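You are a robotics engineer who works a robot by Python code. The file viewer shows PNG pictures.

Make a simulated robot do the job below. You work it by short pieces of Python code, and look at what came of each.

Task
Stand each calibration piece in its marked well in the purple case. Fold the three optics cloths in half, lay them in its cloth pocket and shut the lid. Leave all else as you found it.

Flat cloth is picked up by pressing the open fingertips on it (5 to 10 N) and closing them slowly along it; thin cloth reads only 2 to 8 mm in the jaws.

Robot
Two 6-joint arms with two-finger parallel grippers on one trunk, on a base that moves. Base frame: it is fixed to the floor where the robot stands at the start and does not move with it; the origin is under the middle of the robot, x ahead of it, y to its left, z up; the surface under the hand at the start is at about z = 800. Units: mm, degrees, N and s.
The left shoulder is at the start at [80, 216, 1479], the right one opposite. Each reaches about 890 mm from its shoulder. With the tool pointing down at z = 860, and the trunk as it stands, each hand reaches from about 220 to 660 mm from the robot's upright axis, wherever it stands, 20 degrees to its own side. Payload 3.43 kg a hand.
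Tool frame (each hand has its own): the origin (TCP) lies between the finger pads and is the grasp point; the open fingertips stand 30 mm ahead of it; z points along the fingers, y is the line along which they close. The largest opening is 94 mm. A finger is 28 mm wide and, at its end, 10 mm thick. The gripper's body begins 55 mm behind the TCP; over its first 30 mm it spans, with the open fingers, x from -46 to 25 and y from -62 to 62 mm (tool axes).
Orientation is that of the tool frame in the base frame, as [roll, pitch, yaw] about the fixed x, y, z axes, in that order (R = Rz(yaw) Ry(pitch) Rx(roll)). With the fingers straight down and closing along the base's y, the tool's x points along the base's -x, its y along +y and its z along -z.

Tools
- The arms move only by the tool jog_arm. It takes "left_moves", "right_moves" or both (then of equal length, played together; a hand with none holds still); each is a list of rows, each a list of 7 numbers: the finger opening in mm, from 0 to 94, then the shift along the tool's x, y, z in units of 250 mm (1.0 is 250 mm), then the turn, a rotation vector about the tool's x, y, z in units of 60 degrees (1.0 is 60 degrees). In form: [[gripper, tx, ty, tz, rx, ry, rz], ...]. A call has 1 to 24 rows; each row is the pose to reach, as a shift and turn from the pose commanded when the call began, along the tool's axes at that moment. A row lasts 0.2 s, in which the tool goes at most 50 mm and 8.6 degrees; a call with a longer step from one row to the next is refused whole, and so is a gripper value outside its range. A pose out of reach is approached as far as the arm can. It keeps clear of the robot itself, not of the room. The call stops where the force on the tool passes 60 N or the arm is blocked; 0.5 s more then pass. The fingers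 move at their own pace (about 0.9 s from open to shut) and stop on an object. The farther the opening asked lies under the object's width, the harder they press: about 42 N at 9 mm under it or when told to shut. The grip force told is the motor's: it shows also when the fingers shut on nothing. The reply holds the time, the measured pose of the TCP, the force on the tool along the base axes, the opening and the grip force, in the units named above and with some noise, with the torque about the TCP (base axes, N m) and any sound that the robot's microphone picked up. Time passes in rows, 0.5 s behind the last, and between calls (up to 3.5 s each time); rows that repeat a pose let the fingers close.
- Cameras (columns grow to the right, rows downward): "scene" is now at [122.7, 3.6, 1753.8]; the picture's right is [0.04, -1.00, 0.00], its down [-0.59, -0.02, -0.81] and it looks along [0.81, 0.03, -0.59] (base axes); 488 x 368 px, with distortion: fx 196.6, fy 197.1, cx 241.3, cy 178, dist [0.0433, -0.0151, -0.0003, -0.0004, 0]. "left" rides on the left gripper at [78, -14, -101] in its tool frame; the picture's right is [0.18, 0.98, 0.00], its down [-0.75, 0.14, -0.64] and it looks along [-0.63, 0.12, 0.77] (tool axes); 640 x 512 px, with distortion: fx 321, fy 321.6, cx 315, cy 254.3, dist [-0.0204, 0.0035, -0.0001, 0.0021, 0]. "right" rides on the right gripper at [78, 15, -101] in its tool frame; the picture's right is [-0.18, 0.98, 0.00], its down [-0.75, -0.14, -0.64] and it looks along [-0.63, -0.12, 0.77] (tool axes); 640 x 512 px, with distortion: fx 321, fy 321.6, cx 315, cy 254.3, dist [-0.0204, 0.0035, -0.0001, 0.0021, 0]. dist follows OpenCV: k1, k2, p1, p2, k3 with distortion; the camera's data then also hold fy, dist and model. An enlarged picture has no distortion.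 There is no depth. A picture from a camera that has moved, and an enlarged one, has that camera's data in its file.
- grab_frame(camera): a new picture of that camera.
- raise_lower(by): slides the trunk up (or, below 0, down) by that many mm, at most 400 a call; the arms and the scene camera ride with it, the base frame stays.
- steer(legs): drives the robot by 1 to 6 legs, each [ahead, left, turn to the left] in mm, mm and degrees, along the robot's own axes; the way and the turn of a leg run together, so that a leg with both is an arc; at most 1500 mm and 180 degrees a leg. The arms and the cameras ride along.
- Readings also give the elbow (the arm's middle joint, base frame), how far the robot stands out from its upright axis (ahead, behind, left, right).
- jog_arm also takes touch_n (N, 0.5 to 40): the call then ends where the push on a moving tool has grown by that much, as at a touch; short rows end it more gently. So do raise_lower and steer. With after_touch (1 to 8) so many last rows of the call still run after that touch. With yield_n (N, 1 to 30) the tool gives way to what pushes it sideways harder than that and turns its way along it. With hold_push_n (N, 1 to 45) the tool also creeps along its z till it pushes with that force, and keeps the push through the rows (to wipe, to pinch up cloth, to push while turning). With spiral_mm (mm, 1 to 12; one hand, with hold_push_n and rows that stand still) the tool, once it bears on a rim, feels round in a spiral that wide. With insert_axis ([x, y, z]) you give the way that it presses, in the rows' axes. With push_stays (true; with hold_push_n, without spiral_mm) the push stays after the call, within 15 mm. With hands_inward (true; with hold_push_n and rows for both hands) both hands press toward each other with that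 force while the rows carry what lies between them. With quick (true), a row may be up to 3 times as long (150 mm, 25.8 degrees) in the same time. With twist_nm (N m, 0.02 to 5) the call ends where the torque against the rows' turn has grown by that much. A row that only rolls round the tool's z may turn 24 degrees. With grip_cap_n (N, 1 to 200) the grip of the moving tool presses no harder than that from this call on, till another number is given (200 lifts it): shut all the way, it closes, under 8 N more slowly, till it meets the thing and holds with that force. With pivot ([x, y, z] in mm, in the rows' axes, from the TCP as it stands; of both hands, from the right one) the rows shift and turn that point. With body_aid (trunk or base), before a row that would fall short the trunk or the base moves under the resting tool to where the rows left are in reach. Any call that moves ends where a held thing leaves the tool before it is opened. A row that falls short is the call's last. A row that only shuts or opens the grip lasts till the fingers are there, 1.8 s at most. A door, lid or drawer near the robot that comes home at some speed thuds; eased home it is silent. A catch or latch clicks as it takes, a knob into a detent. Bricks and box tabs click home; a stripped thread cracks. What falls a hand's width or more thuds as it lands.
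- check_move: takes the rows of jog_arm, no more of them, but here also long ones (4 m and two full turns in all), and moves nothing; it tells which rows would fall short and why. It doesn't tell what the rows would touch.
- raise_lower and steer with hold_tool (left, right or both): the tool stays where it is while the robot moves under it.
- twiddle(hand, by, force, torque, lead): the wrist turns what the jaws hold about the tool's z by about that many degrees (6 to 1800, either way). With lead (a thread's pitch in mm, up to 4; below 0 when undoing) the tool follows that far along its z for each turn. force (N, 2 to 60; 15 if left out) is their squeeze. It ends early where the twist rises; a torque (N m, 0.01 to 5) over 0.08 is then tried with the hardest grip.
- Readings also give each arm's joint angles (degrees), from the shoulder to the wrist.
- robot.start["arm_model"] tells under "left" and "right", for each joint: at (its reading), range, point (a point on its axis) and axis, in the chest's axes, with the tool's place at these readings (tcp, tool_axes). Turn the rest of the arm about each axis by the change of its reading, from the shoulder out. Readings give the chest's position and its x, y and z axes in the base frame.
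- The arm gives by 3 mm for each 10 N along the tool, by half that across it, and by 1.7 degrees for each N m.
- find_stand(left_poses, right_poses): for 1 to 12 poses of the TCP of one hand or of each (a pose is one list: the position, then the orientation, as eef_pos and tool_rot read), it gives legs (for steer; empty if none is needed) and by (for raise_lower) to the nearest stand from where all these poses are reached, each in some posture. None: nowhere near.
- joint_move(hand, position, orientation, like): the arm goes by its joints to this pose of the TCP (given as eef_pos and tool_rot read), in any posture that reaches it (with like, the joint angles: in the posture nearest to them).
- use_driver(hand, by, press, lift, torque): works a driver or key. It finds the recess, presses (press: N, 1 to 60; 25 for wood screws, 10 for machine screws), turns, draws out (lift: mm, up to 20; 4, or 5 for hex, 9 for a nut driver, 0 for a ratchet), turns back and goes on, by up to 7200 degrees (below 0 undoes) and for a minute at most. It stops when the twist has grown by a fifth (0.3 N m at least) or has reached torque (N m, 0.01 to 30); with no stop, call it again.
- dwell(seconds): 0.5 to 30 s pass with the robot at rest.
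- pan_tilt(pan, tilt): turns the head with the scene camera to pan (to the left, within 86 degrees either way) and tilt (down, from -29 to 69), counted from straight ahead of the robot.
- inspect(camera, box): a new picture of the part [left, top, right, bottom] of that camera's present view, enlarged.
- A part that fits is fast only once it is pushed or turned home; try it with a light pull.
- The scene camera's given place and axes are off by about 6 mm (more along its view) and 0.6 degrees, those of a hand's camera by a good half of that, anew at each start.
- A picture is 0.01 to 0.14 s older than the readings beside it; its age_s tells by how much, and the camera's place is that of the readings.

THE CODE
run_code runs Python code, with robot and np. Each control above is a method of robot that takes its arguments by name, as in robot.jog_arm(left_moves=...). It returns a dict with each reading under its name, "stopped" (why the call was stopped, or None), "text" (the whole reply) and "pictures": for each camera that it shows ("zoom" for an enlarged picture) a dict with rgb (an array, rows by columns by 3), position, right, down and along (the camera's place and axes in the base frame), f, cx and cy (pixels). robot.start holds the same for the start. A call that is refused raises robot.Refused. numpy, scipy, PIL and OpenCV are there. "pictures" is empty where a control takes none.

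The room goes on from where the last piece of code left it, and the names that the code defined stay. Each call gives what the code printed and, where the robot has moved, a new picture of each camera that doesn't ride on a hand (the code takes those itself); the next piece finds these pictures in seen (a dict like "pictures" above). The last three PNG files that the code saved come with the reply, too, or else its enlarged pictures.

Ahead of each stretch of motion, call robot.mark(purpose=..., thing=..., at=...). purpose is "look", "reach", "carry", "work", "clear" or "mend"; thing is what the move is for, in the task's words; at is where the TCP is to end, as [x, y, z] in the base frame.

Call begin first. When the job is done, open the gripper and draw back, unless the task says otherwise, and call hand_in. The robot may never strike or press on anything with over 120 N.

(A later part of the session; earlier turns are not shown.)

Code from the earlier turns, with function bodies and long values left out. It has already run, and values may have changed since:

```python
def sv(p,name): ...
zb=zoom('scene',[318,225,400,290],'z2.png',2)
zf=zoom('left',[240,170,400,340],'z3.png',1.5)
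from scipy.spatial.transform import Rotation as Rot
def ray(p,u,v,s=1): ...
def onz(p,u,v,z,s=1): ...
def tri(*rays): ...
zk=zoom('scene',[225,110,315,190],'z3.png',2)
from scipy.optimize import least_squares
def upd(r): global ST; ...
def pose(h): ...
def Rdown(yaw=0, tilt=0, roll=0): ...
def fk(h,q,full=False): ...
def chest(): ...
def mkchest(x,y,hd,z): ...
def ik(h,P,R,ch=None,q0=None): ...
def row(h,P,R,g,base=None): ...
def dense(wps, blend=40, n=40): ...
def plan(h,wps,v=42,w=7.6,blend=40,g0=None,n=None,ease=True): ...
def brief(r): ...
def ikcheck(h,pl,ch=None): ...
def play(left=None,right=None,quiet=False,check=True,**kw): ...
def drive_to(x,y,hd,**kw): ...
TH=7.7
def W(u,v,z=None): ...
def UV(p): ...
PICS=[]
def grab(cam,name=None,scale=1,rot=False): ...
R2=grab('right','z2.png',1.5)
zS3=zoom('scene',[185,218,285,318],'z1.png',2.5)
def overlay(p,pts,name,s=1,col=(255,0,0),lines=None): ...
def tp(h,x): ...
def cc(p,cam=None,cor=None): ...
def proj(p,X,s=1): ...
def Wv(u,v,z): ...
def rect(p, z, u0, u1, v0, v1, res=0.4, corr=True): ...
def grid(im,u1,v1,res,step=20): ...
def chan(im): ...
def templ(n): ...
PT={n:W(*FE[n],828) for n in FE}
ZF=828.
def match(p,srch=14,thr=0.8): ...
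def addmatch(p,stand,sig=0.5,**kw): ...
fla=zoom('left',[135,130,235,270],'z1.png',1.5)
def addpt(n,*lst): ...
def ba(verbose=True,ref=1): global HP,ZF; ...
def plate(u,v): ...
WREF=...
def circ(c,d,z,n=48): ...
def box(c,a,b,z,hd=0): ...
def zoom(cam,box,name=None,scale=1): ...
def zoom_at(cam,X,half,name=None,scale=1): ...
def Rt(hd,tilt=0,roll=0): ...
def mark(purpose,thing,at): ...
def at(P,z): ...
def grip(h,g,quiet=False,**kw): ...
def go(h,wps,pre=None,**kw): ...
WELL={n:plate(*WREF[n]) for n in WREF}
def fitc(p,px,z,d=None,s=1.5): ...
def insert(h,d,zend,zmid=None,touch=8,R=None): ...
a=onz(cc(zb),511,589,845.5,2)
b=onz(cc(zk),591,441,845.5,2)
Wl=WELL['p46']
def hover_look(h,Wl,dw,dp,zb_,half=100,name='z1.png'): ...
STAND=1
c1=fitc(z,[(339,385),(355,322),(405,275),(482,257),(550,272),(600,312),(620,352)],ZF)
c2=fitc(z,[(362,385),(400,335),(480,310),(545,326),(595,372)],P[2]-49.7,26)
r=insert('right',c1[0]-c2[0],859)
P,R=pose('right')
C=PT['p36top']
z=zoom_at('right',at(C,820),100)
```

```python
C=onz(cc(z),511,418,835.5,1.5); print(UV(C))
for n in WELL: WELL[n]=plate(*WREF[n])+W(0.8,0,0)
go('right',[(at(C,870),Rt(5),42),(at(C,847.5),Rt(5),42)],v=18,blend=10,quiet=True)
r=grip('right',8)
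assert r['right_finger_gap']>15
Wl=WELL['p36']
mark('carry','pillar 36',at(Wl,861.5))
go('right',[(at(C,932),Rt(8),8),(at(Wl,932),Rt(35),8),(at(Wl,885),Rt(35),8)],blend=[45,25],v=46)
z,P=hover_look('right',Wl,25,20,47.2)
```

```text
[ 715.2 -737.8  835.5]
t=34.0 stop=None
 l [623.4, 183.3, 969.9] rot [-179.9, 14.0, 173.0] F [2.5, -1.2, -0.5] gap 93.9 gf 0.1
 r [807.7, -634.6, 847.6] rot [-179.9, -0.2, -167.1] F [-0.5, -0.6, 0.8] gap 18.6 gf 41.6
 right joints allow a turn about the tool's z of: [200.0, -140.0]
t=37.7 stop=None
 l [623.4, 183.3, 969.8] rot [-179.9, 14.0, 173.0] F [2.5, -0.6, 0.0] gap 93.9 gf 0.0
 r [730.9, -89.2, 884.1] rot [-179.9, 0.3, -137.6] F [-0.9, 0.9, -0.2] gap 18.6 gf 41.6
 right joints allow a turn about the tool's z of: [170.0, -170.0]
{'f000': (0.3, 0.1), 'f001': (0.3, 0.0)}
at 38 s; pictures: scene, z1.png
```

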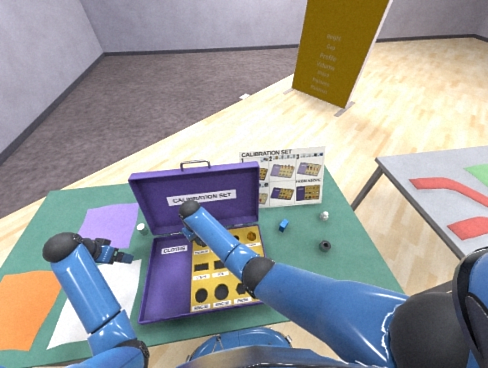

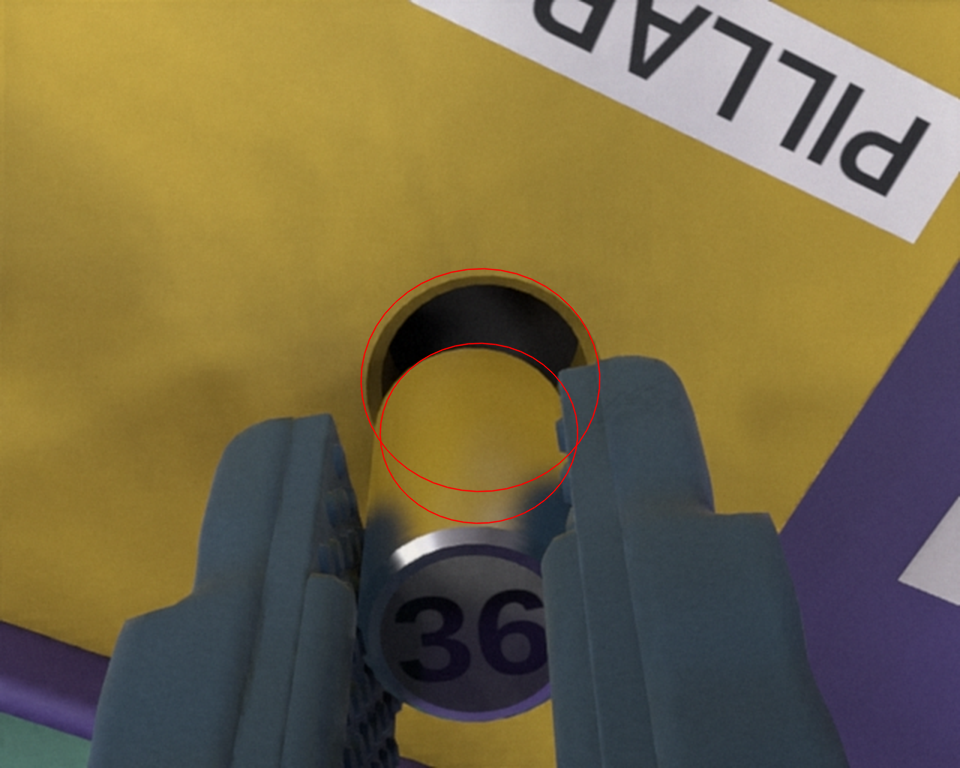

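```python
zball=zoom_at('scene',W(773,-790,830),22,'z3.png',2)
c1=fitc(z,[(362,385),(375,328),(420,288),(480,275),(540,288),(582,325),(598,360)],ZF)
c2=fitc(z,[(381,400),(410,366),(470,348),(520,358),(556,388)],P[2]-47.2,20)
print(UV(c1[0]),c1[1:],UV(c2[0]),c2[1:],'model',UV(WELL['p36']),'tcp',UV(P))
r=insert('right',(c1[0]-c2[0])*0.7,857)
assert r['right_eef_pos'][2]<864
P,R=pose('right'); C=W(749.3,-573.4,800)
mark('clear','pillar 36',at(P,930))
grip('right',29,quiet=True)
mark('reach','steps',at(C,847.5))
go('right',[(at(P,932),R,29),(W(712,-480,932),Rt(-20),46),(at(C,925),Rt(-41.6),46),(at(C,898),Rt(-41.6),46)],blend=[35,60,25],v=45)
z=zoom_at('right',at(C,825),120)
overlay(cc(z),None,'z2.png',1.5,lines=[box(C,54,23,799.5,-41.6),box(C+W(-18*np.cos(np.radians(-41.6)),-18*np.sin(np.radians(-41.6)),0),18,23,847.5,-41.6)])
```

```text
[ 711.4 -186.5  828.6] (np.float64(25.170640562282486), np.float64(0.21864461353805353)) [ 713.  -186.8  836.9] (20, np.float64(0.1285419175518303)) model [ 710.8 -186.8  828.6] tcp [ 712.4 -186.3  884.1]
t=39.8 stop=stopped in row 7 (right hand): the force on the tool changed by as much as was asked; the commanded pose now lies on the row's line, as far along as the tool got
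 l [623.4, 183.5, 969.7] rot [-179.9, 14.0, 173.0] F [1.7, -0.6, 0.0] gap 93.9 gf 0.1
 r [729.7, -89.3, 861.7] rot [-179.9, 0.2, -137.6] F [-0.4, -1.4, 1.7] gap 18.6 gf 42.3
 right joints allow a turn about the tool's z of: [170.0, -170.0] | stopped in row 7 (right hand): the force on the tool changed by as much as was asked; the commanded pose now lies on the row's line, as far along as the tool got
t=43.6 stop=None
 l [623.4, 183.4, 969.8] rot [-179.9, 14.0, 173.0] F [1.7, -0.5, -0.1] gap 93.9 gf 0.1
 r [819.9, -468.7, 899.1] rot [-179.9, -0.2, 146.2] F [0.7, 1.0, 0.8] gap 44.8 gf 0.2
 right joints allow a turn about the tool's z of: [130.0, -200.0]
at 44 s; pictures: scene, z3.png, z2.png
```

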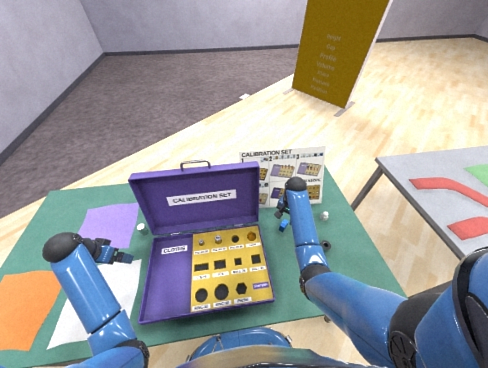

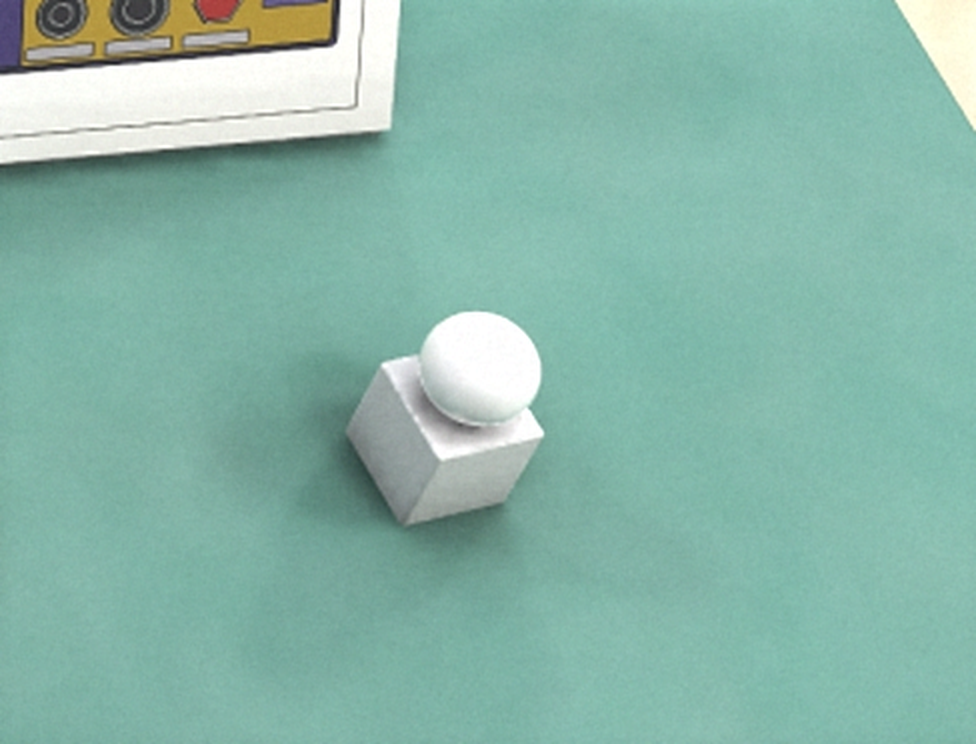

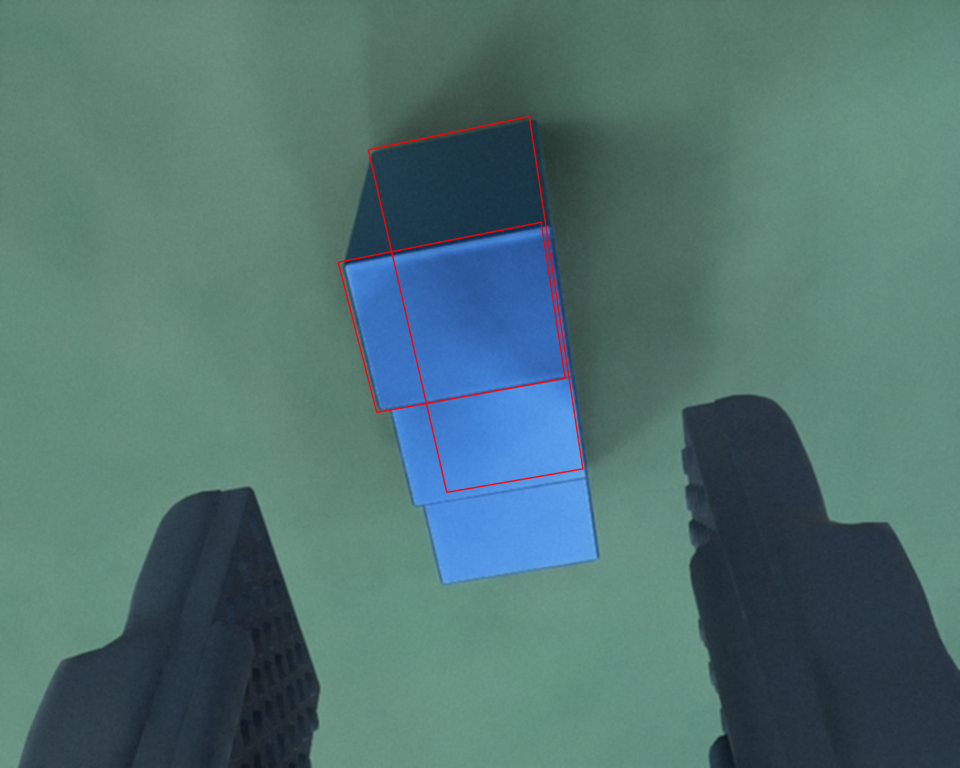

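```python
zst=z
print('case left rim',UV(onz(cc(zf),322,185,841,1.5)),UV(onz(cc(zf),333,40,841,1.5)),UV(onz(cc(fla),868,480,841,1.5)))
C56=PT['p56top']; Rg=Rt(-83,15)
TG=at(C56,840)-14*Rg[:,2]
mark('reach','pillar 56',TG)
wps=[(W(725,135,955),Rt(-65,15),94),(W(812,112,935),Rg,94)]
pl=plan('left',wps,blend=50); print(ikcheck('left',pl),ik('left',TG,Rg))
play(left=pl)
L3=grab('left','z1.png',1.5)
z=zoom_at('left',at(C56,830),100)
overlay(cc(z),None,'z2.png',1.5,lines=[circ(C56,32,799.5),circ(C56,32,855.5)])
```

```text
case left rim [781.8  25.  841. ] [735.6  28.2 841. ] [758.8  26.4 841. ]
([], array([  25.6,   40. ,    0. ,   52.7,   14.3,  -97.4, -107.5])) (array([  22.8,   44.6,    0. ,   29. ,   14.7,  -78.2, -109.5]), 3.05180184172275e-12)
t=46.0 stop=None
 l [789.5, 219.6, 935.4] rot [-179.7, 15.2, 104.9] F [-0.4, -3.3, 0.7] gap 93.9 gf 0.0
 r [820.0, -467.7, 899.1] rot [-179.9, -0.1, 146.3] F [0.0, 0.3, 0.6] gap 44.8 gf 0.0
 left joints allow a turn about the tool's z of: [60.0, -280.0]
at 46 s; pictures: scene, z1.png, z2.png
```

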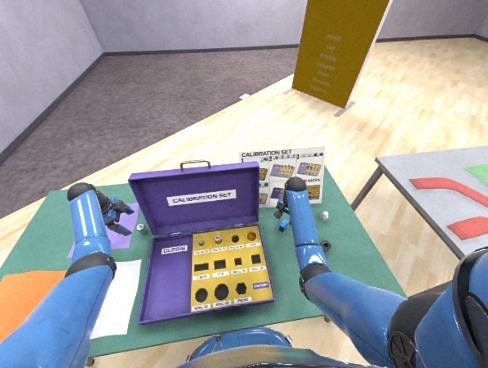

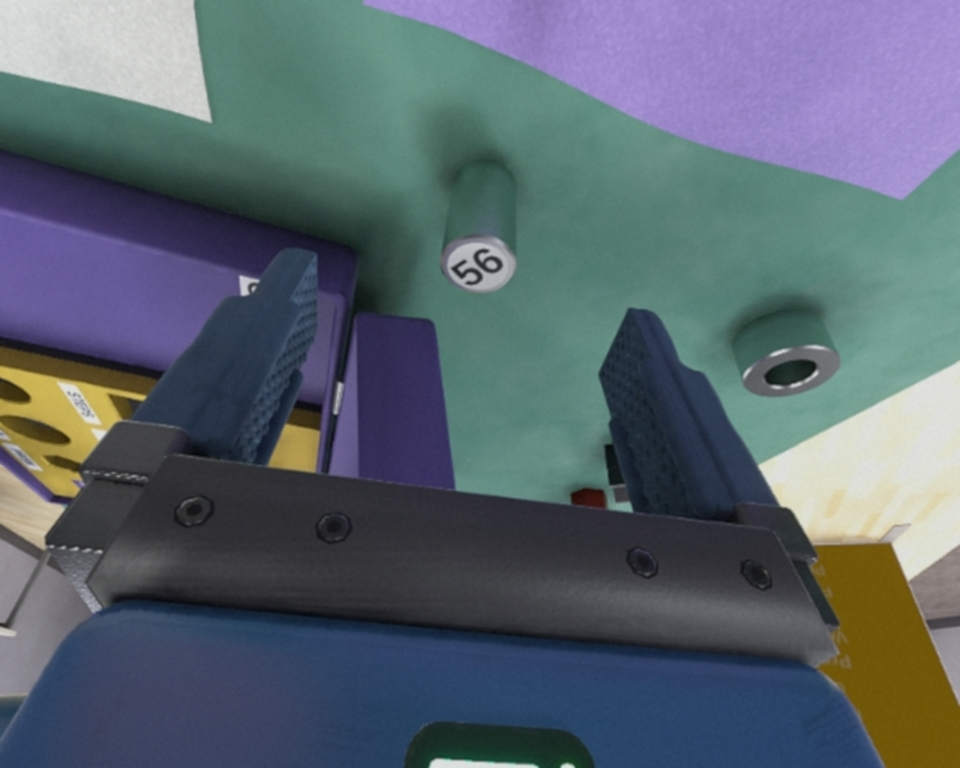

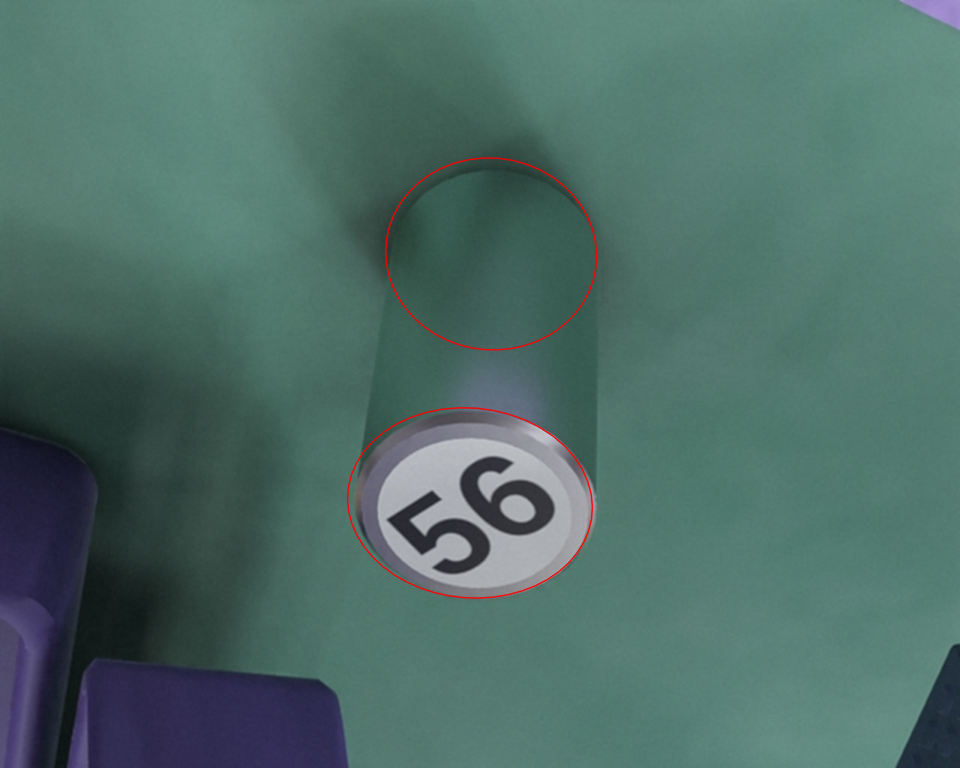

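```python
z56=z
zh1=zoom('left',[360,280,450,352],'z1.png',1.5)
zh2=zoom('left',[470,185,580,273],'z2.png',1.5)
for n,(u,v) in dict(prism=(588,490),vee=(607,446),ball=(615,487),ring=(783,340),edge1=(765,461),edge2=(955,362),lil=(903,197)).items(): print(n,UV(onz(cc(L3),u,v,799.5,1.5)))
zS6=zoom('scene',[0,185,170,368],'z3.png',2)
```

```text
prism [1040.2 -222.6  799.5]
vee [1007.2 -126.8  799.5]
ball [1061.5 -203.4  799.5]
ring [1034.5   43.5  799.5]
edge1 [1151.6  -94.5  799.5]
edge2 [1152.2   66.6  799.5]
lil [1005.3  142.8  799.5]
at 46 s; pictures: z1.png, z2.png, z3.png
```

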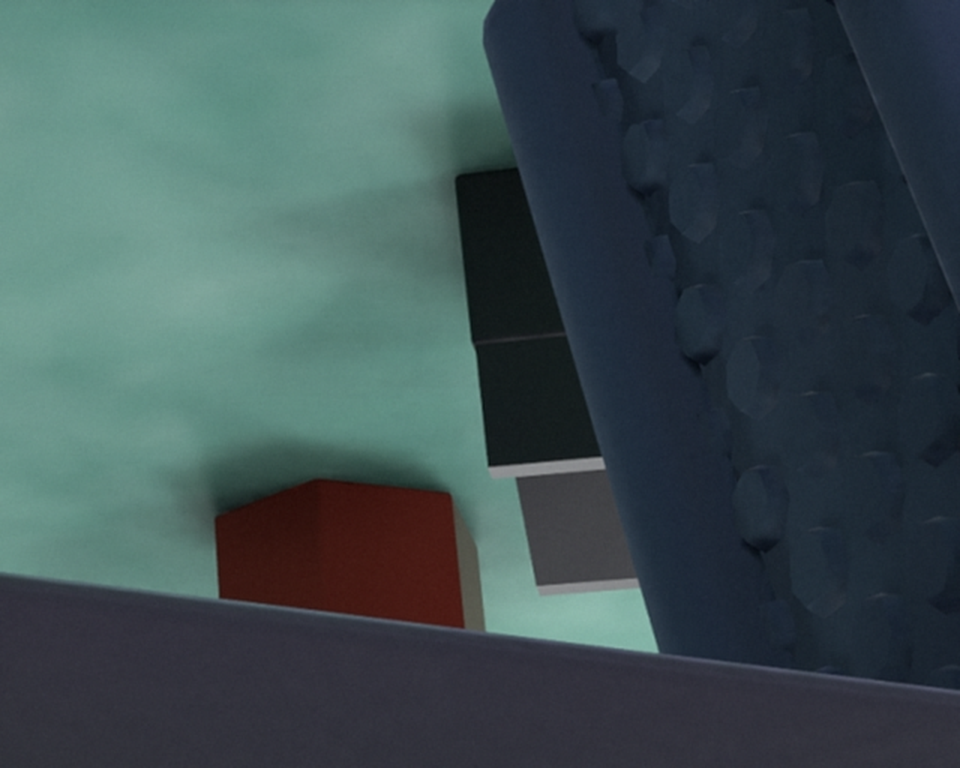

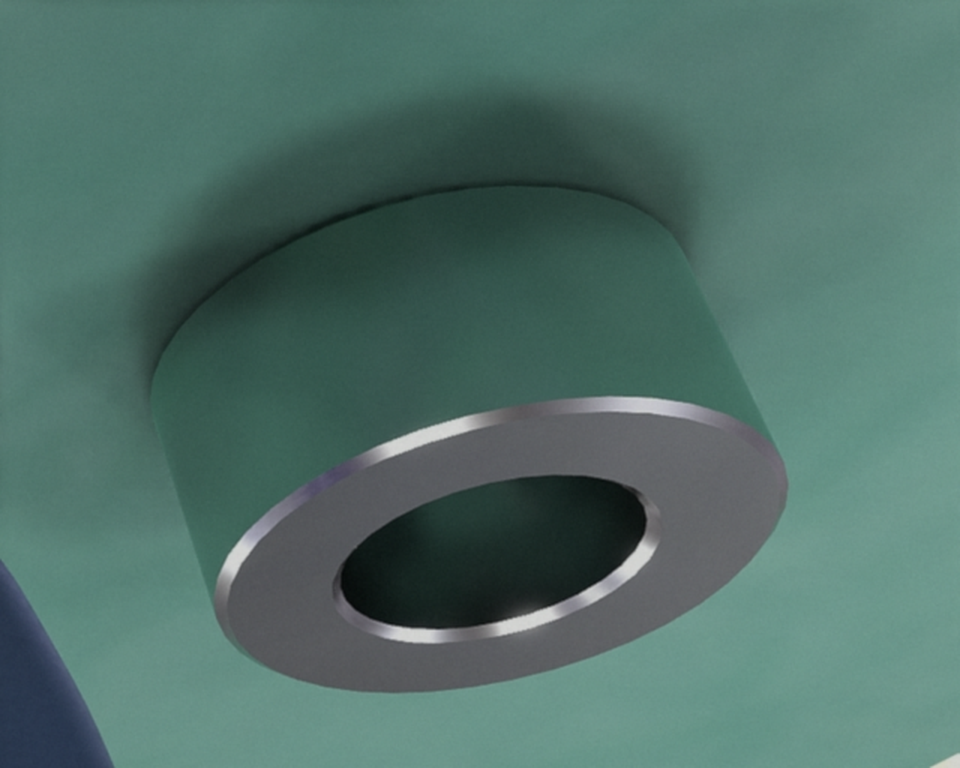

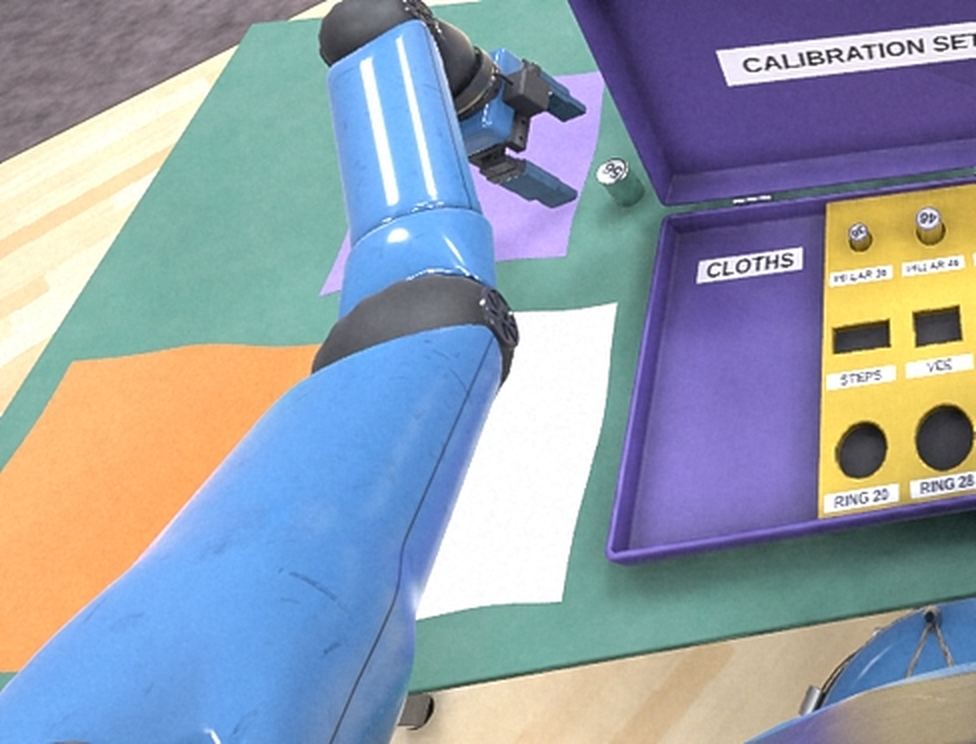

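```python
addpt('p56top',(z56,1,475,507,1.5)); addpt('wh_fr',(L3,1,211,122,1.5)); addpt('lil_nr',(L3,1,364,5,1.5))
s=ba()
for n in WELL: WELL[n]=plate(*WREF[n])+W(0.8,0,0)
C56=onz(cc(z56),475,507,855.5,1.5); print(UV(C56))
TG=at(C56,840)-14*Rg[:,2]
mark('reach','pillar 56',TG)
go('left',[(TG-45*Rg[:,2],Rg,54),(TG,Rg,54)],v=22,blend=15,quiet=True)
r=grip('left',20)
z=zoom_at('left',at(C56,830),130)
overlay(cc(z),None,'z1.png',1.5,lines=[circ(C56,32,799.5),circ(C56,32,855.5)])
```

```text
rms 0.3675823258599153 n 508
{'scene': [-2.36, 1.16, -2.99, 0.31, -0.06, 0.34], 'left': [2.44, -3.66, -0.54, -0.08, -0.17, -0.44], 'right': [-0.34, 0.73, 6.79, -0.05, 0.09, 0.32]}
fing [13.7 47.5 29.6] plate [0.54, -0.58, 0.7, 0.28, 3.3, 5.21, -0.19, -0.13, 829.33] stands {1: [0.0, 0.0, 0.0], 0: [-0.52, 0.51, 0.02]}
cl_fl [725.4 -10.9 803.7]
cl_fr [ 725.3 -121.9  803. ]
cl_nl [701.9 -10.8 803.1]
conetip [ 625.5 -538.8  851.7]
lil_nr [753.8 137.6 799.9]
p36top [ 717.9 -740.9  831.6]
p56top [819.9  80.3 853.5]
r28top [ 625.9 -723.3  828.8]
st_bnl [ 736.4 -546.9  801.3]
st_bnr [ 721.2 -564.2  801.2]
st_tfl [ 776.7 -582.7  829.7]
st_tfr [ 762.  -600.3  828.9]
st_tnl [ 736.1 -546.7  848.6]
st_tnr [ 720.8 -564.   848.7]
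wh_fr [693.3  72.1 800.6]
[819.8  81.2 855.5]
t=48.6 stop=None
 l [800.7, 194.4, 853.8] rot [179.7, 14.8, 104.5] F [1.0, -0.7, 2.0] gap 32.3 gf 41.7
 r [819.8, -467.7, 899.3] rot [-179.9, -0.1, 146.3] F [0.0, 0.3, 0.6] gap 44.8 gf 0.1
 left joints allow a turn about the tool's z of: [60.0, -280.0]
at 49 s; pictures: scene, z1.png
```

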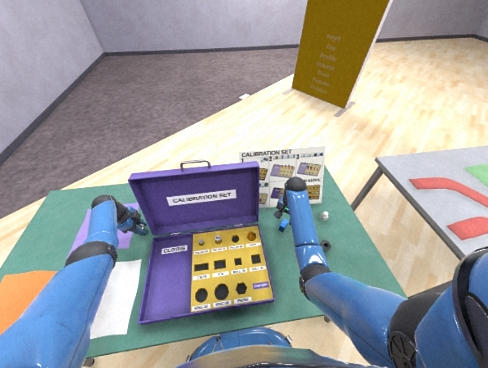

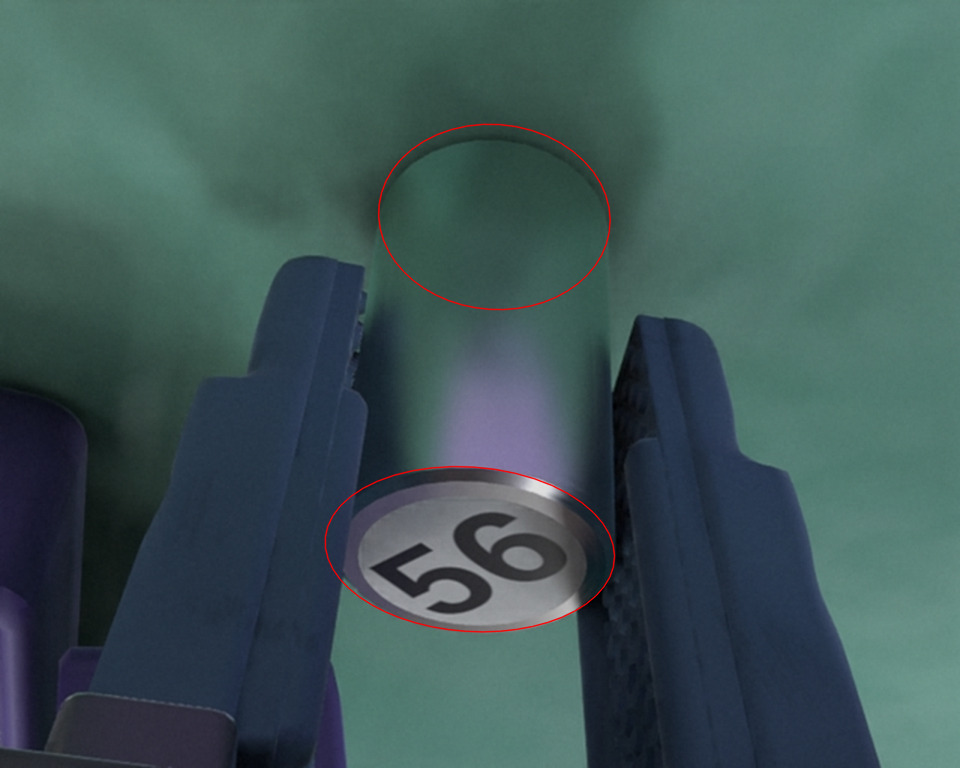

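```python
def inhand(h,F):
    P,R=pose(h); return dict(h=h,f=R.T@(np.array(F,float)-P),R=R)
def held(H,F,dyaw=0):
    R=Rot.from_euler('z',dyaw,degrees=True).as_matrix()@H['R']; return np.array(F,float)-R@H['f'],R
def foot(H):
    P,R=pose(H['h']); return P+R@H['f']
H=inhand('left',at(C56,799.8)); Wl=WELL['p56']
mark('carry','pillar 56',held(H,at(Wl,814),8)[0])
wps=[(*held(H,W(815,88,870)),20),(*held(H,W(675,85,882)),20),(*held(H,W(680,-270,882),8),20),(*held(H,at(Wl,880),8),20),(*held(H,at(Wl,ZF+8),8),20)]
go('left',wps,blend=[40,70,50,22],v=46)
p=grab('left'); m=addmatch(p,STAND); print({n:(round(float(a[2]),1),round(float(a[3]),1)) for n,a in m.items()})
z=zoom_at('left',Wl,100); F=foot(H)
overlay(cc(z),None,'z1.png',1.5,lines=[circ(Wl,37,ZF),circ(F,32,F[2]+1)])
```

```text
t=52.3 stop=None
 l [747.5, -234.8, 890.4] rot [179.6, 14.9, 112.4] F [2.1, 1.1, -2.8] gap 31.5 gf 41.5
 r [820.1, -467.6, 899.0] rot [-179.9, -0.1, 146.3] F [-0.8, 0.6, 0.7] gap 44.8 gf 0.1
 left joints allow a turn about the tool's z of: [120.0, -220.0]
{'f020': (0.0, -1.4), 'f021': (0.0, -1.3), 'f030': (-0.1, -1.2), 'f031': (-0.1, -0.9), 'f130': (-0.2, -1.4), 'f131': (-0.2, -1.2)}
at 52 s; pictures: scene, z1.png
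```

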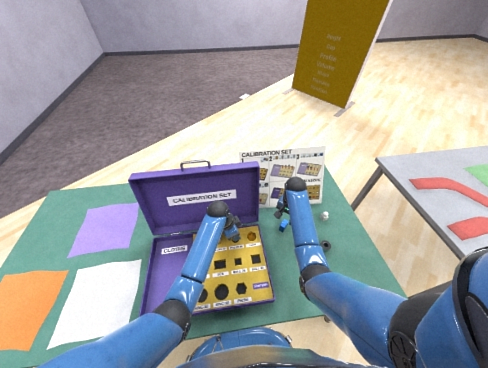

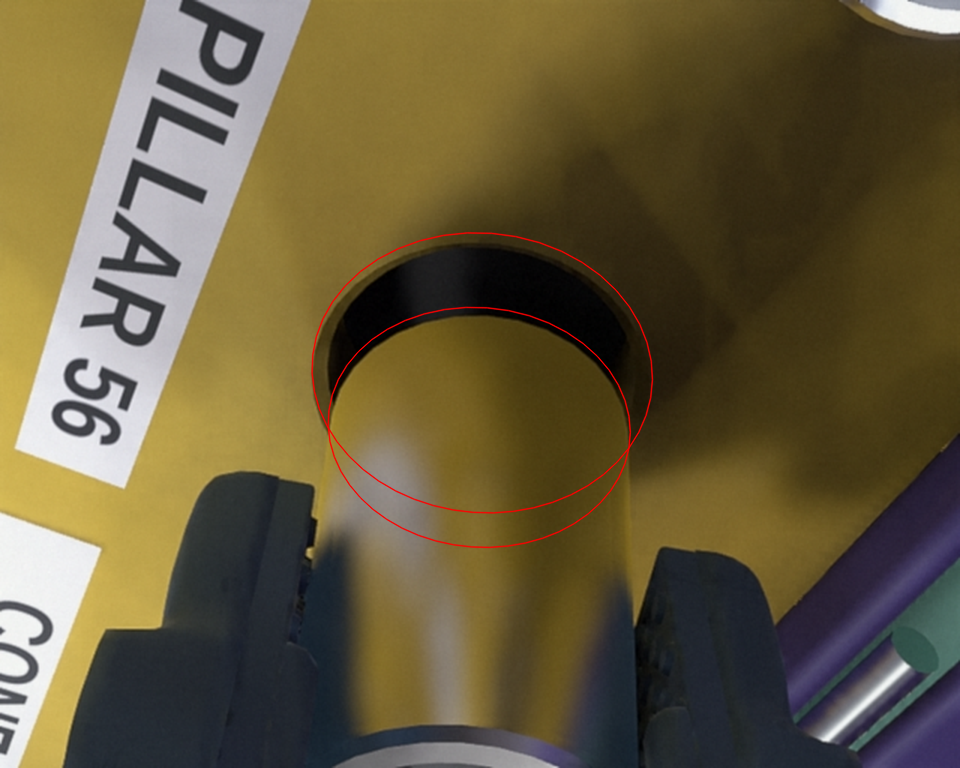

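```python
zcl1=zoom('scene',[0,190,160,368]); zcl2=zoom('scene',[60,195,150,263]); zcl3=zoom('scene',[30,250,160,348]); zcl4=zoom('scene',[0,260,100,360])
c1=fitc(z,[(312,375),(330,305),(390,252),(475,235),(560,255),(620,305),(650,380)],ZF)
c2=fitc(z,[(336,400),(380,345),(475,315),(560,340),(615,395)],F[2]+1,32)
print(UV(c1[0]),c1[1:],UV(c2[0]),c2[1:],'model',UV(Wl),'foot',UV(F))
P,R=pose('left')
r=insert('left',(c1[0]-c2[0])*0.7,P[2]-(F[2]-810))
print('foot',UV(foot(H))); assert foot(H)[2]<817
P,R=pose('left')
mark('clear','pillar 56',W(605,0,940))
grip('left',42,quiet=True)
go('left',[(at(P,942),R,42),(W(640,-170,942),Rt(-45,8),60),(W(605,0,940),Rt(0,0),70)],blend=[35,80],v=45)
zs=zoom('scene',[185,218,285,318],'z3.png',2)
```

```text
[ 709.9 -337.   829.3] (np.float64(36.70318822544298), np.float64(0.23606677543028098)) [ 710.8 -338.1  837.4] (32, np.float64(0.30922167207415185)) model [ 710.  -336.7  829.3] foot [ 710.2 -337.   836.4]
t=54.5 stop=stopped in row 7 (left hand): the force on the tool changed by as much as was asked; the commanded pose now lies on the row's line, as far along as the tool got
 l [747.3, -234.2, 868.9] rot [179.7, 14.9, 112.4] F [-1.3, 0.7, -3.1] gap 31.5 gf 41.8
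 r [820.1, -467.7, 899.0] rot [-179.9, -0.1, 146.3] F [-0.4, 1.1, 0.7] gap 44.8 gf 0.2
 left joints allow a turn about the tool's z of: [120.0, -220.0] | stopped in row 7 (left hand): the force on the tool changed by as much as was asked; the commanded pose now lies on the row's line, as far along as the tool got
foot [ 710.  -336.4  814.9]
t=58.1 stop=None
 l [597.6, 81.4, 940.3] rot [-179.7, 0.1, -172.1] F [1.4, -0.2, -1.9] gap 68.4 gf 0.0
 r [819.8, -467.7, 899.3] rot [-179.9, -0.1, 146.3] F [-0.2, 1.3, 0.6] gap 44.8 gf 0.0
 left joints allow a turn about the tool's z of: [150.0, -180.0]
at 58 s; pictures: scene, z3.png
```

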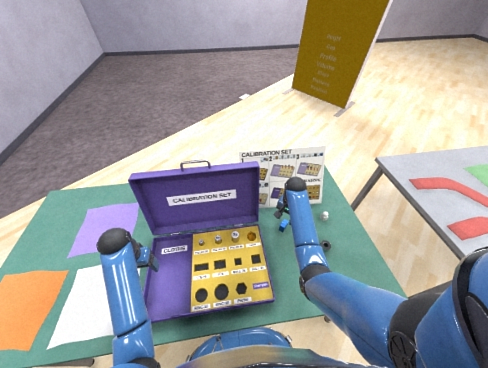

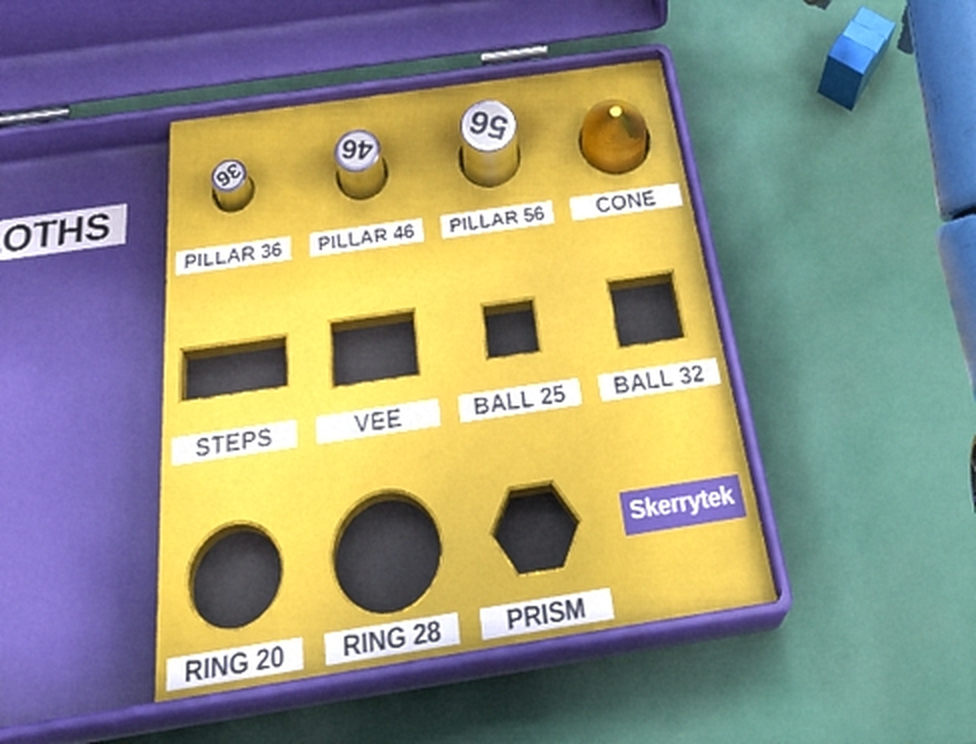

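```python
q=cc(zst)
a,b=onz(q,345,263,847.8,1.5),onz(q,551,226,847.8,1.5); c,d=onz(q,442,583,829.5,1.5),onz(q,599,559,829.5,1.5)
C=(a+b+c+d)/4; ax=UV((c+d-a-b)/2); hd=np.degrees(np.arctan2(ax[1],ax[0])); print(UV(C),hd,np.linalg.norm(ax[:2]),np.linalg.norm(a-b))
mark('reach','steps',at(C,847.5))
go('right',[(at(C,847.5),Rt(hd),46)],v=22,quiet=True)
r=grip('right',11); assert r['right_finger_gap']>19
H=inhand('right',at(C,799.8)); Wl=WELL['steps']; dy=89.7-hd
mark('carry','steps',at(Wl,861.5))
wps=[(*held(H,at(C,870),5),11),(*held(H,W(660,-510,872),dy*.35),11),(*held(H,at(Wl,868),dy),11),(*held(H,at(Wl,ZF+8),dy),11)]
go('right',wps,blend=[35,60,18],v=44,w=8.2)
p=grab('right'); m=addmatch(p,STAND); print({n:(round(float(a[2]),1),round(float(a[3]),1)) for n,a in m.items()})
z=zoom_at('right',Wl,130); F=foot(H); P,R=pose('right'); hdn=np.degrees(np.arctan2(-R[1,0],-R[0,0]))-TH
overlay(cc(z),None,'z1.png',1.5,lines=[box(Wl,29.5,60,ZF,-.3),box(F,54,23.5,F[2],hdn)])
```

```text
[ 749.7 -572.9  838.6] -42.18893044131109 53.45652593259619 23.33246019585329
t=60.3 stop=None
 l [597.9, 81.2, 940.0] rot [-179.8, 0.1, -172.2] F [1.6, -0.1, -2.0] gap 68.4 gf 0.1
 r [819.6, -467.6, 847.4] rot [-179.9, -0.1, 145.3] F [1.0, -0.2, 0.4] gap 27.4 gf 41.7
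 right joints allow a turn about the tool's z of: [130.0, -200.0]
t=64.8 stop=None
 l [598.0, 81.1, 940.0] rot [-179.8, 0.1, -172.2] F [1.8, -0.8, -1.4] gap 68.4 gf 0.1
 r [630.4, -103.8, 884.5] rot [-179.9, 0.2, -82.4] F [-0.3, 1.2, -1.5] gap 27.4 gf 42.0
 right joints allow a turn about the tool's z of: [210.0, -120.0]
{'f000': (0.9, 0.1), 'f001': (0.8, 0.0), 'f010': (0.8, -0.0), 'f101': (0.4, 0.1), 'f200': (0.2, 0.1)}
at 65 s; pictures: scene, z1.png
```

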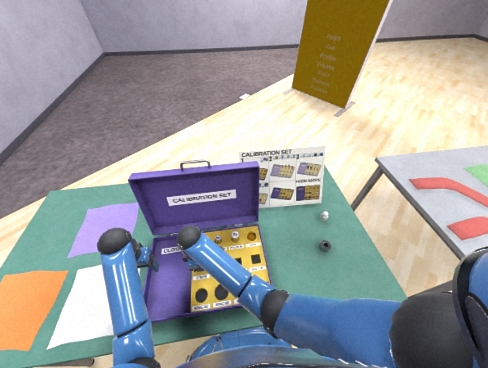

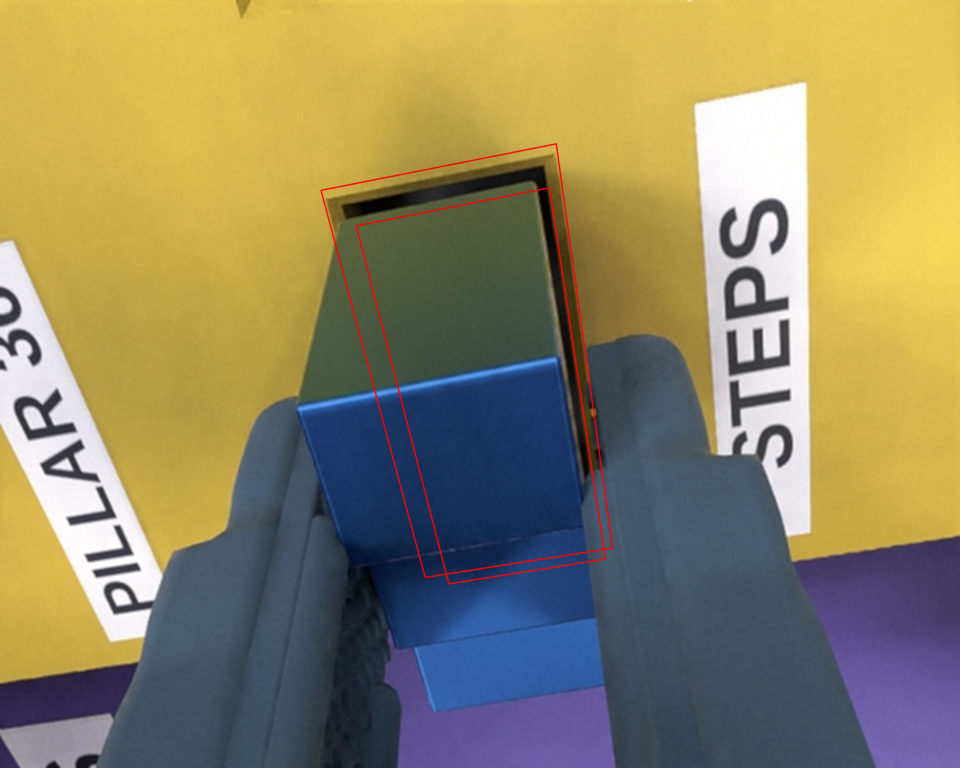

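```python
def fitpose(p,model,px,F0,hd0,s=1.5,tilt=True):
    q=cc(p); model=np.array(model,float); px=np.array(px,float)
    def X(x): return F0+x[:3]+model@(Rot.from_euler('z',TH+hd0+x[5],degrees=True)*Rot.from_euler('xy',x[3:5],degrees=True)).as_matrix().T
    def f(x): return np.r_[(proj(q,X(x),s)-px).ravel()/2,x[2]/0.7,x[3:5]/(3 if tilt else .05)]
    r_=least_squares(f,np.zeros(6)); return r_.x,np.abs(r_.fun).max()
L_,W_=27,11.75
x,e=fitpose(z,[(-L_,-W_,0),(-L_,W_,0),(-L_,-W_,48),(-L_,W_,48),(-9,-W_,48),(9,-W_,38.7),(L_,-W_,29.5)],[(340,225),(535,181),(299,408),(556,357),(349,567),(395,648),(435,712)],F,hdn)
print(np.round(x,2).tolist(),e,'foot',UV(F+x[:3]),'heading',hdn+x[5])
a,b=onz(cc(z),325,198,ZF,1.5),onz(cc(z),555,153,ZF,1.5); print(UV(a),UV(b),UV((a+b)/2),UV(Wl))
print(UV(onz(cc(z),343,206,ZF-1.5,1.5)),UV(onz(cc(z),544,166,ZF-1.5,1.5)))
for n,(u,v) in dict(nl=(226,437),fr=(359,419),nr=(360,481),fl=(227,502)).items(): print(UV(onz(cc(zS3),u,v,ZF,2.5)))
```

```text
[1.66, -0.18, -0.92, -0.36, -0.57, 0.33] 1.4171149278621584 foot [ 612.1 -187.6  836. ] heading 90.23267625672011
[ 626.3 -215.7  829.3] [ 597.3 -215.6  829.3] [ 611.8 -215.7  829.3] [ 612.  -186.7  829.3]
[ 624.6 -213.9  827.8] [ 598.9 -213.9  827.8]
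[ 624.6 -158.2  829.3]
[ 623.9 -215.4  829.3]
[ 597.9 -215.1  829.3]
[ 597.5 -159.   829.3]
at 65 s; pictures: none, as the robot has not moved
```

```python
q=cc(zball)
b_=[onz(q,u,v,799.8,2) for u,v in((347,432),(404,524),(504,501))]; print([UV(a) for a in b_],np.linalg.norm(b_[0]-b_[1]),np.linalg.norm(b_[2]-b_[1]))
for zt in (826,830,834): print(zt,[UV(onz(q,u,v,zt,2)) for u,v in((383,364),(442,460),(543,433))])
C=(b_[0]+b_[2])/2; ax=UV(b_[0]-b_[1]); hd=np.degrees(np.arctan2(ax[1],ax[0])); print(UV(C),hd)
P,R=pose('right')
r=insert('right',W(-0.3,0.7),857,R=Rt(89.4))
assert r['right_eef_pos'][2]<864
P,R=pose('right')
mark('clear','steps',at(P,925))
grip('right',38,quiet=True)
mark('reach','ball on its block',at(C,847.5))
go('right',[(at(P,930),R,38),(W(660,-520,935),Rt(45),56),(at(C,935),Rt(hd),56),(at(C,908),Rt(hd),56)],blend=[35,80,22],v=46)
z=zoom_at('right',at(C,825),110)
overlay(cc(z),None,'z2.png',1.5,lines=[box(C,32,32,799.8,hd),box(C,32,32,830,hd)])
```

```text
[array([ 779.1, -770.4,  799.8]), array([ 754.6, -773.4,  799.8]), array([ 756.9, -798.2,  799.8])] 24.727009322179114 24.892086300535762
826 [array([ 780.6, -771.6,  826. ]), array([ 755.3, -774.4,  826. ]), array([ 758.5, -799.4,  826. ])]
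830 [array([ 778.4, -769.4,  830. ]), array([ 753.2, -772.2,  830. ]), array([ 756.4, -797.1,  830. ])]
834 [array([ 776.2, -767.3,  834. ]), array([ 751.1, -770. ,  834. ]), array([ 754.3, -794.8,  834. ])]
[ 768.  -784.3  799.8] 7.091268414392287
t=66.9 stop=stopped in row 7 (right hand): the force on the tool changed by as much as was asked; the commanded pose now lies on the row's line, as far along as the tool got
 l [598.2, 81.5, 939.7] rot [-179.8, 0.0, -172.2] F [1.9, 1.0, -0.6] gap 68.4 gf 0.0
 r [630.8, -102.1, 861.3] rot [-180.0, -0.4, -82.9] F [1.0, -0.1, -0.6] gap 27.4 gf 42.0
 right joints allow a turn about the tool's z of: [210.0, -120.0] | stopped in row 7 (right hand): the force on the tool changed by as much as was asked; the commanded pose now lies on the row's line, as far along as the tool got
t=71.6 stop=None
 l [597.7, 81.4, 940.0] rot [-179.8, 0.1, -172.2] F [0.9, 0.5, 0.0] gap 68.4 gf 0.1
 r [863.6, -675.7, 907.0] rot [179.8, 0.1, -165.4] F [-0.7, 0.2, 0.6] gap 56.6 gf 0.0
 right joints allow a turn about the tool's z of: [200.0, -130.0]
at 72 s; pictures: scene, z2.png
```

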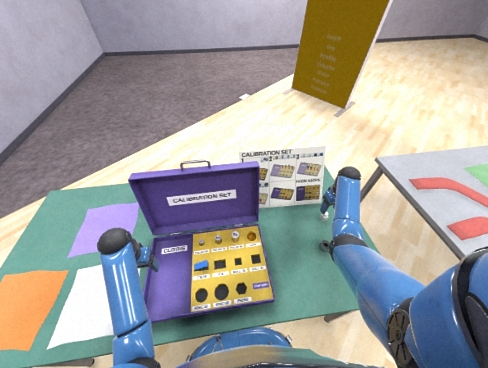

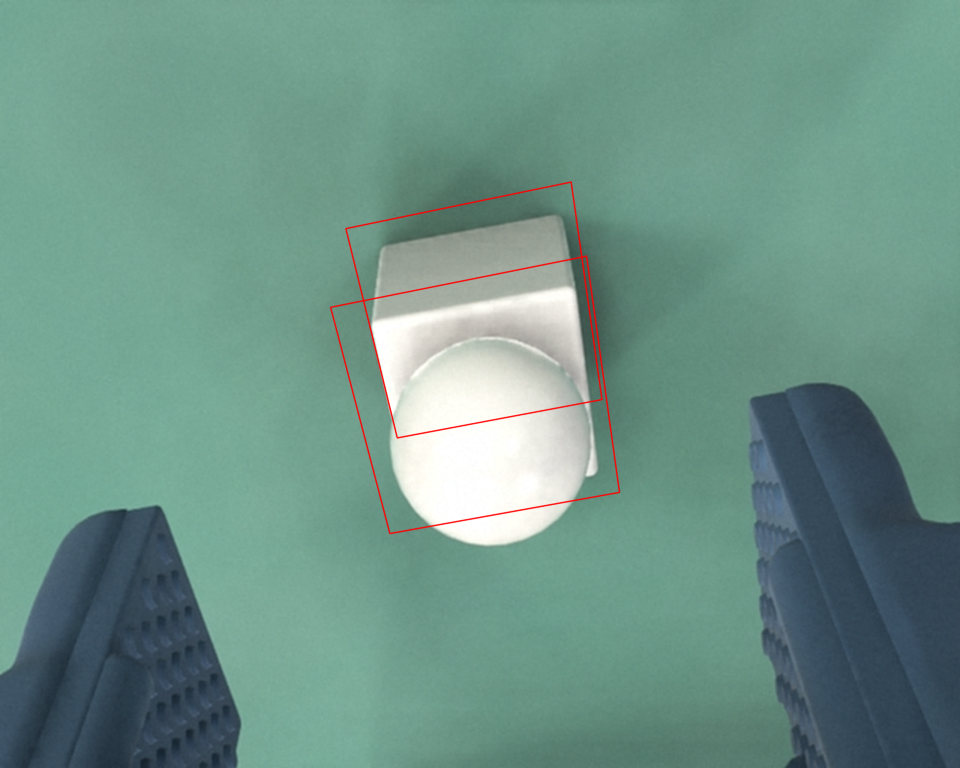

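```python
w_=12.8
x,e=fitpose(z,[(-w_,-w_,0),(-w_,w_,0),(-w_,-w_,28),(-w_,w_,28),(w_,w_,28)],[(381,247),(561,214),(371,323),(574,286),(597,475)],at(C,799.8),hd,tilt=False)
print(np.round(x,2).tolist(),e); C=at(C+x[:3],799.8); hd+=x[5]; print(UV(C),hd)
go('right',[(at(C,847.3),Rt(hd),46)],v=24,quiet=True)
r=grip('right',13); assert r['right_finger_gap']>20
H=inhand('right',C); Wl=WELL['b25']; dy=-0.3-hd
mark('carry','ball 25',at(Wl,861.5))
wps=[(*held(H,at(C,868),0),13),(*held(H,W(612,-480,872),dy),13),(*held(H,at(Wl,868),dy),13),(*held(H,at(Wl,ZF+8),dy),13)]
go('right',wps,blend=[35,80,18],v=46)
def look_box(h,Wl,wa,wb,pa,pb,half=110):
    p=grab(h); m=addmatch(p,STAND); print({n:(round(float(a[2]),1),round(float(a[3]),1)) for n,a in m.items()})
    z=zoom_at(h,Wl,half); F=foot(H); P,R=pose(h); hdn=np.degrees(np.arctan2(-R[1,0],-R[0,0]))-TH
    overlay(cc(z),None,'z1.png',1.5,lines=[box(Wl,wa,wb,ZF,-.3),box(F,pa,pb,F[2],hdn)])
    return z,F,hdn
z,F,hdn=look_box('right',Wl,31,31,25.6,25.6)
```

```text
[0.29, 1.01, 0.44, 0.0, 0.0, -1.21] 0.7983115936363276
[ 768.5 -783.3  799.8] 5.885608369363318
t=73.7 stop=None
 l [597.9, 81.2, 940.0] rot [-179.8, 0.1, -172.2] F [0.9, 0.6, 0.0] gap 68.4 gf 0.0
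 r [867.0, -673.7, 846.9] rot [-179.9, 0.1, -166.2] F [-0.9, 1.0, 1.1] gap 25.1 gf 41.8
 right joints allow a turn about the tool's z of: [200.0, -130.0]
t=77.0 stop=None
 l [597.9, 81.0, 940.1] rot [-179.8, 0.1, -172.2] F [0.6, 1.1, -0.4] gap 68.4 gf 0.0
 r [653.0, -251.3, 885.3] rot [180.0, -0.1, -172.4] F [0.3, 0.2, 0.4] gap 25.1 gf 42.3
 right joints allow a turn about the tool's z of: [140.0, -200.0]
{'f001': (-0.1, 0.6), 'f010': (-0.0, 0.6), 'f011': (-0.0, 0.8), 'f031': (-0.1, 0.1), 'f110': (-0.1, 0.7), 'f111': (-0.1, 0.8), 'f120': (-0.1, 0.6), 'f121': (-0.1, 0.6), 'f130': (-0.1, 0.4), 'f131': (-0.1, 0.4)}
at 77 s; pictures: scene, z1.png
```

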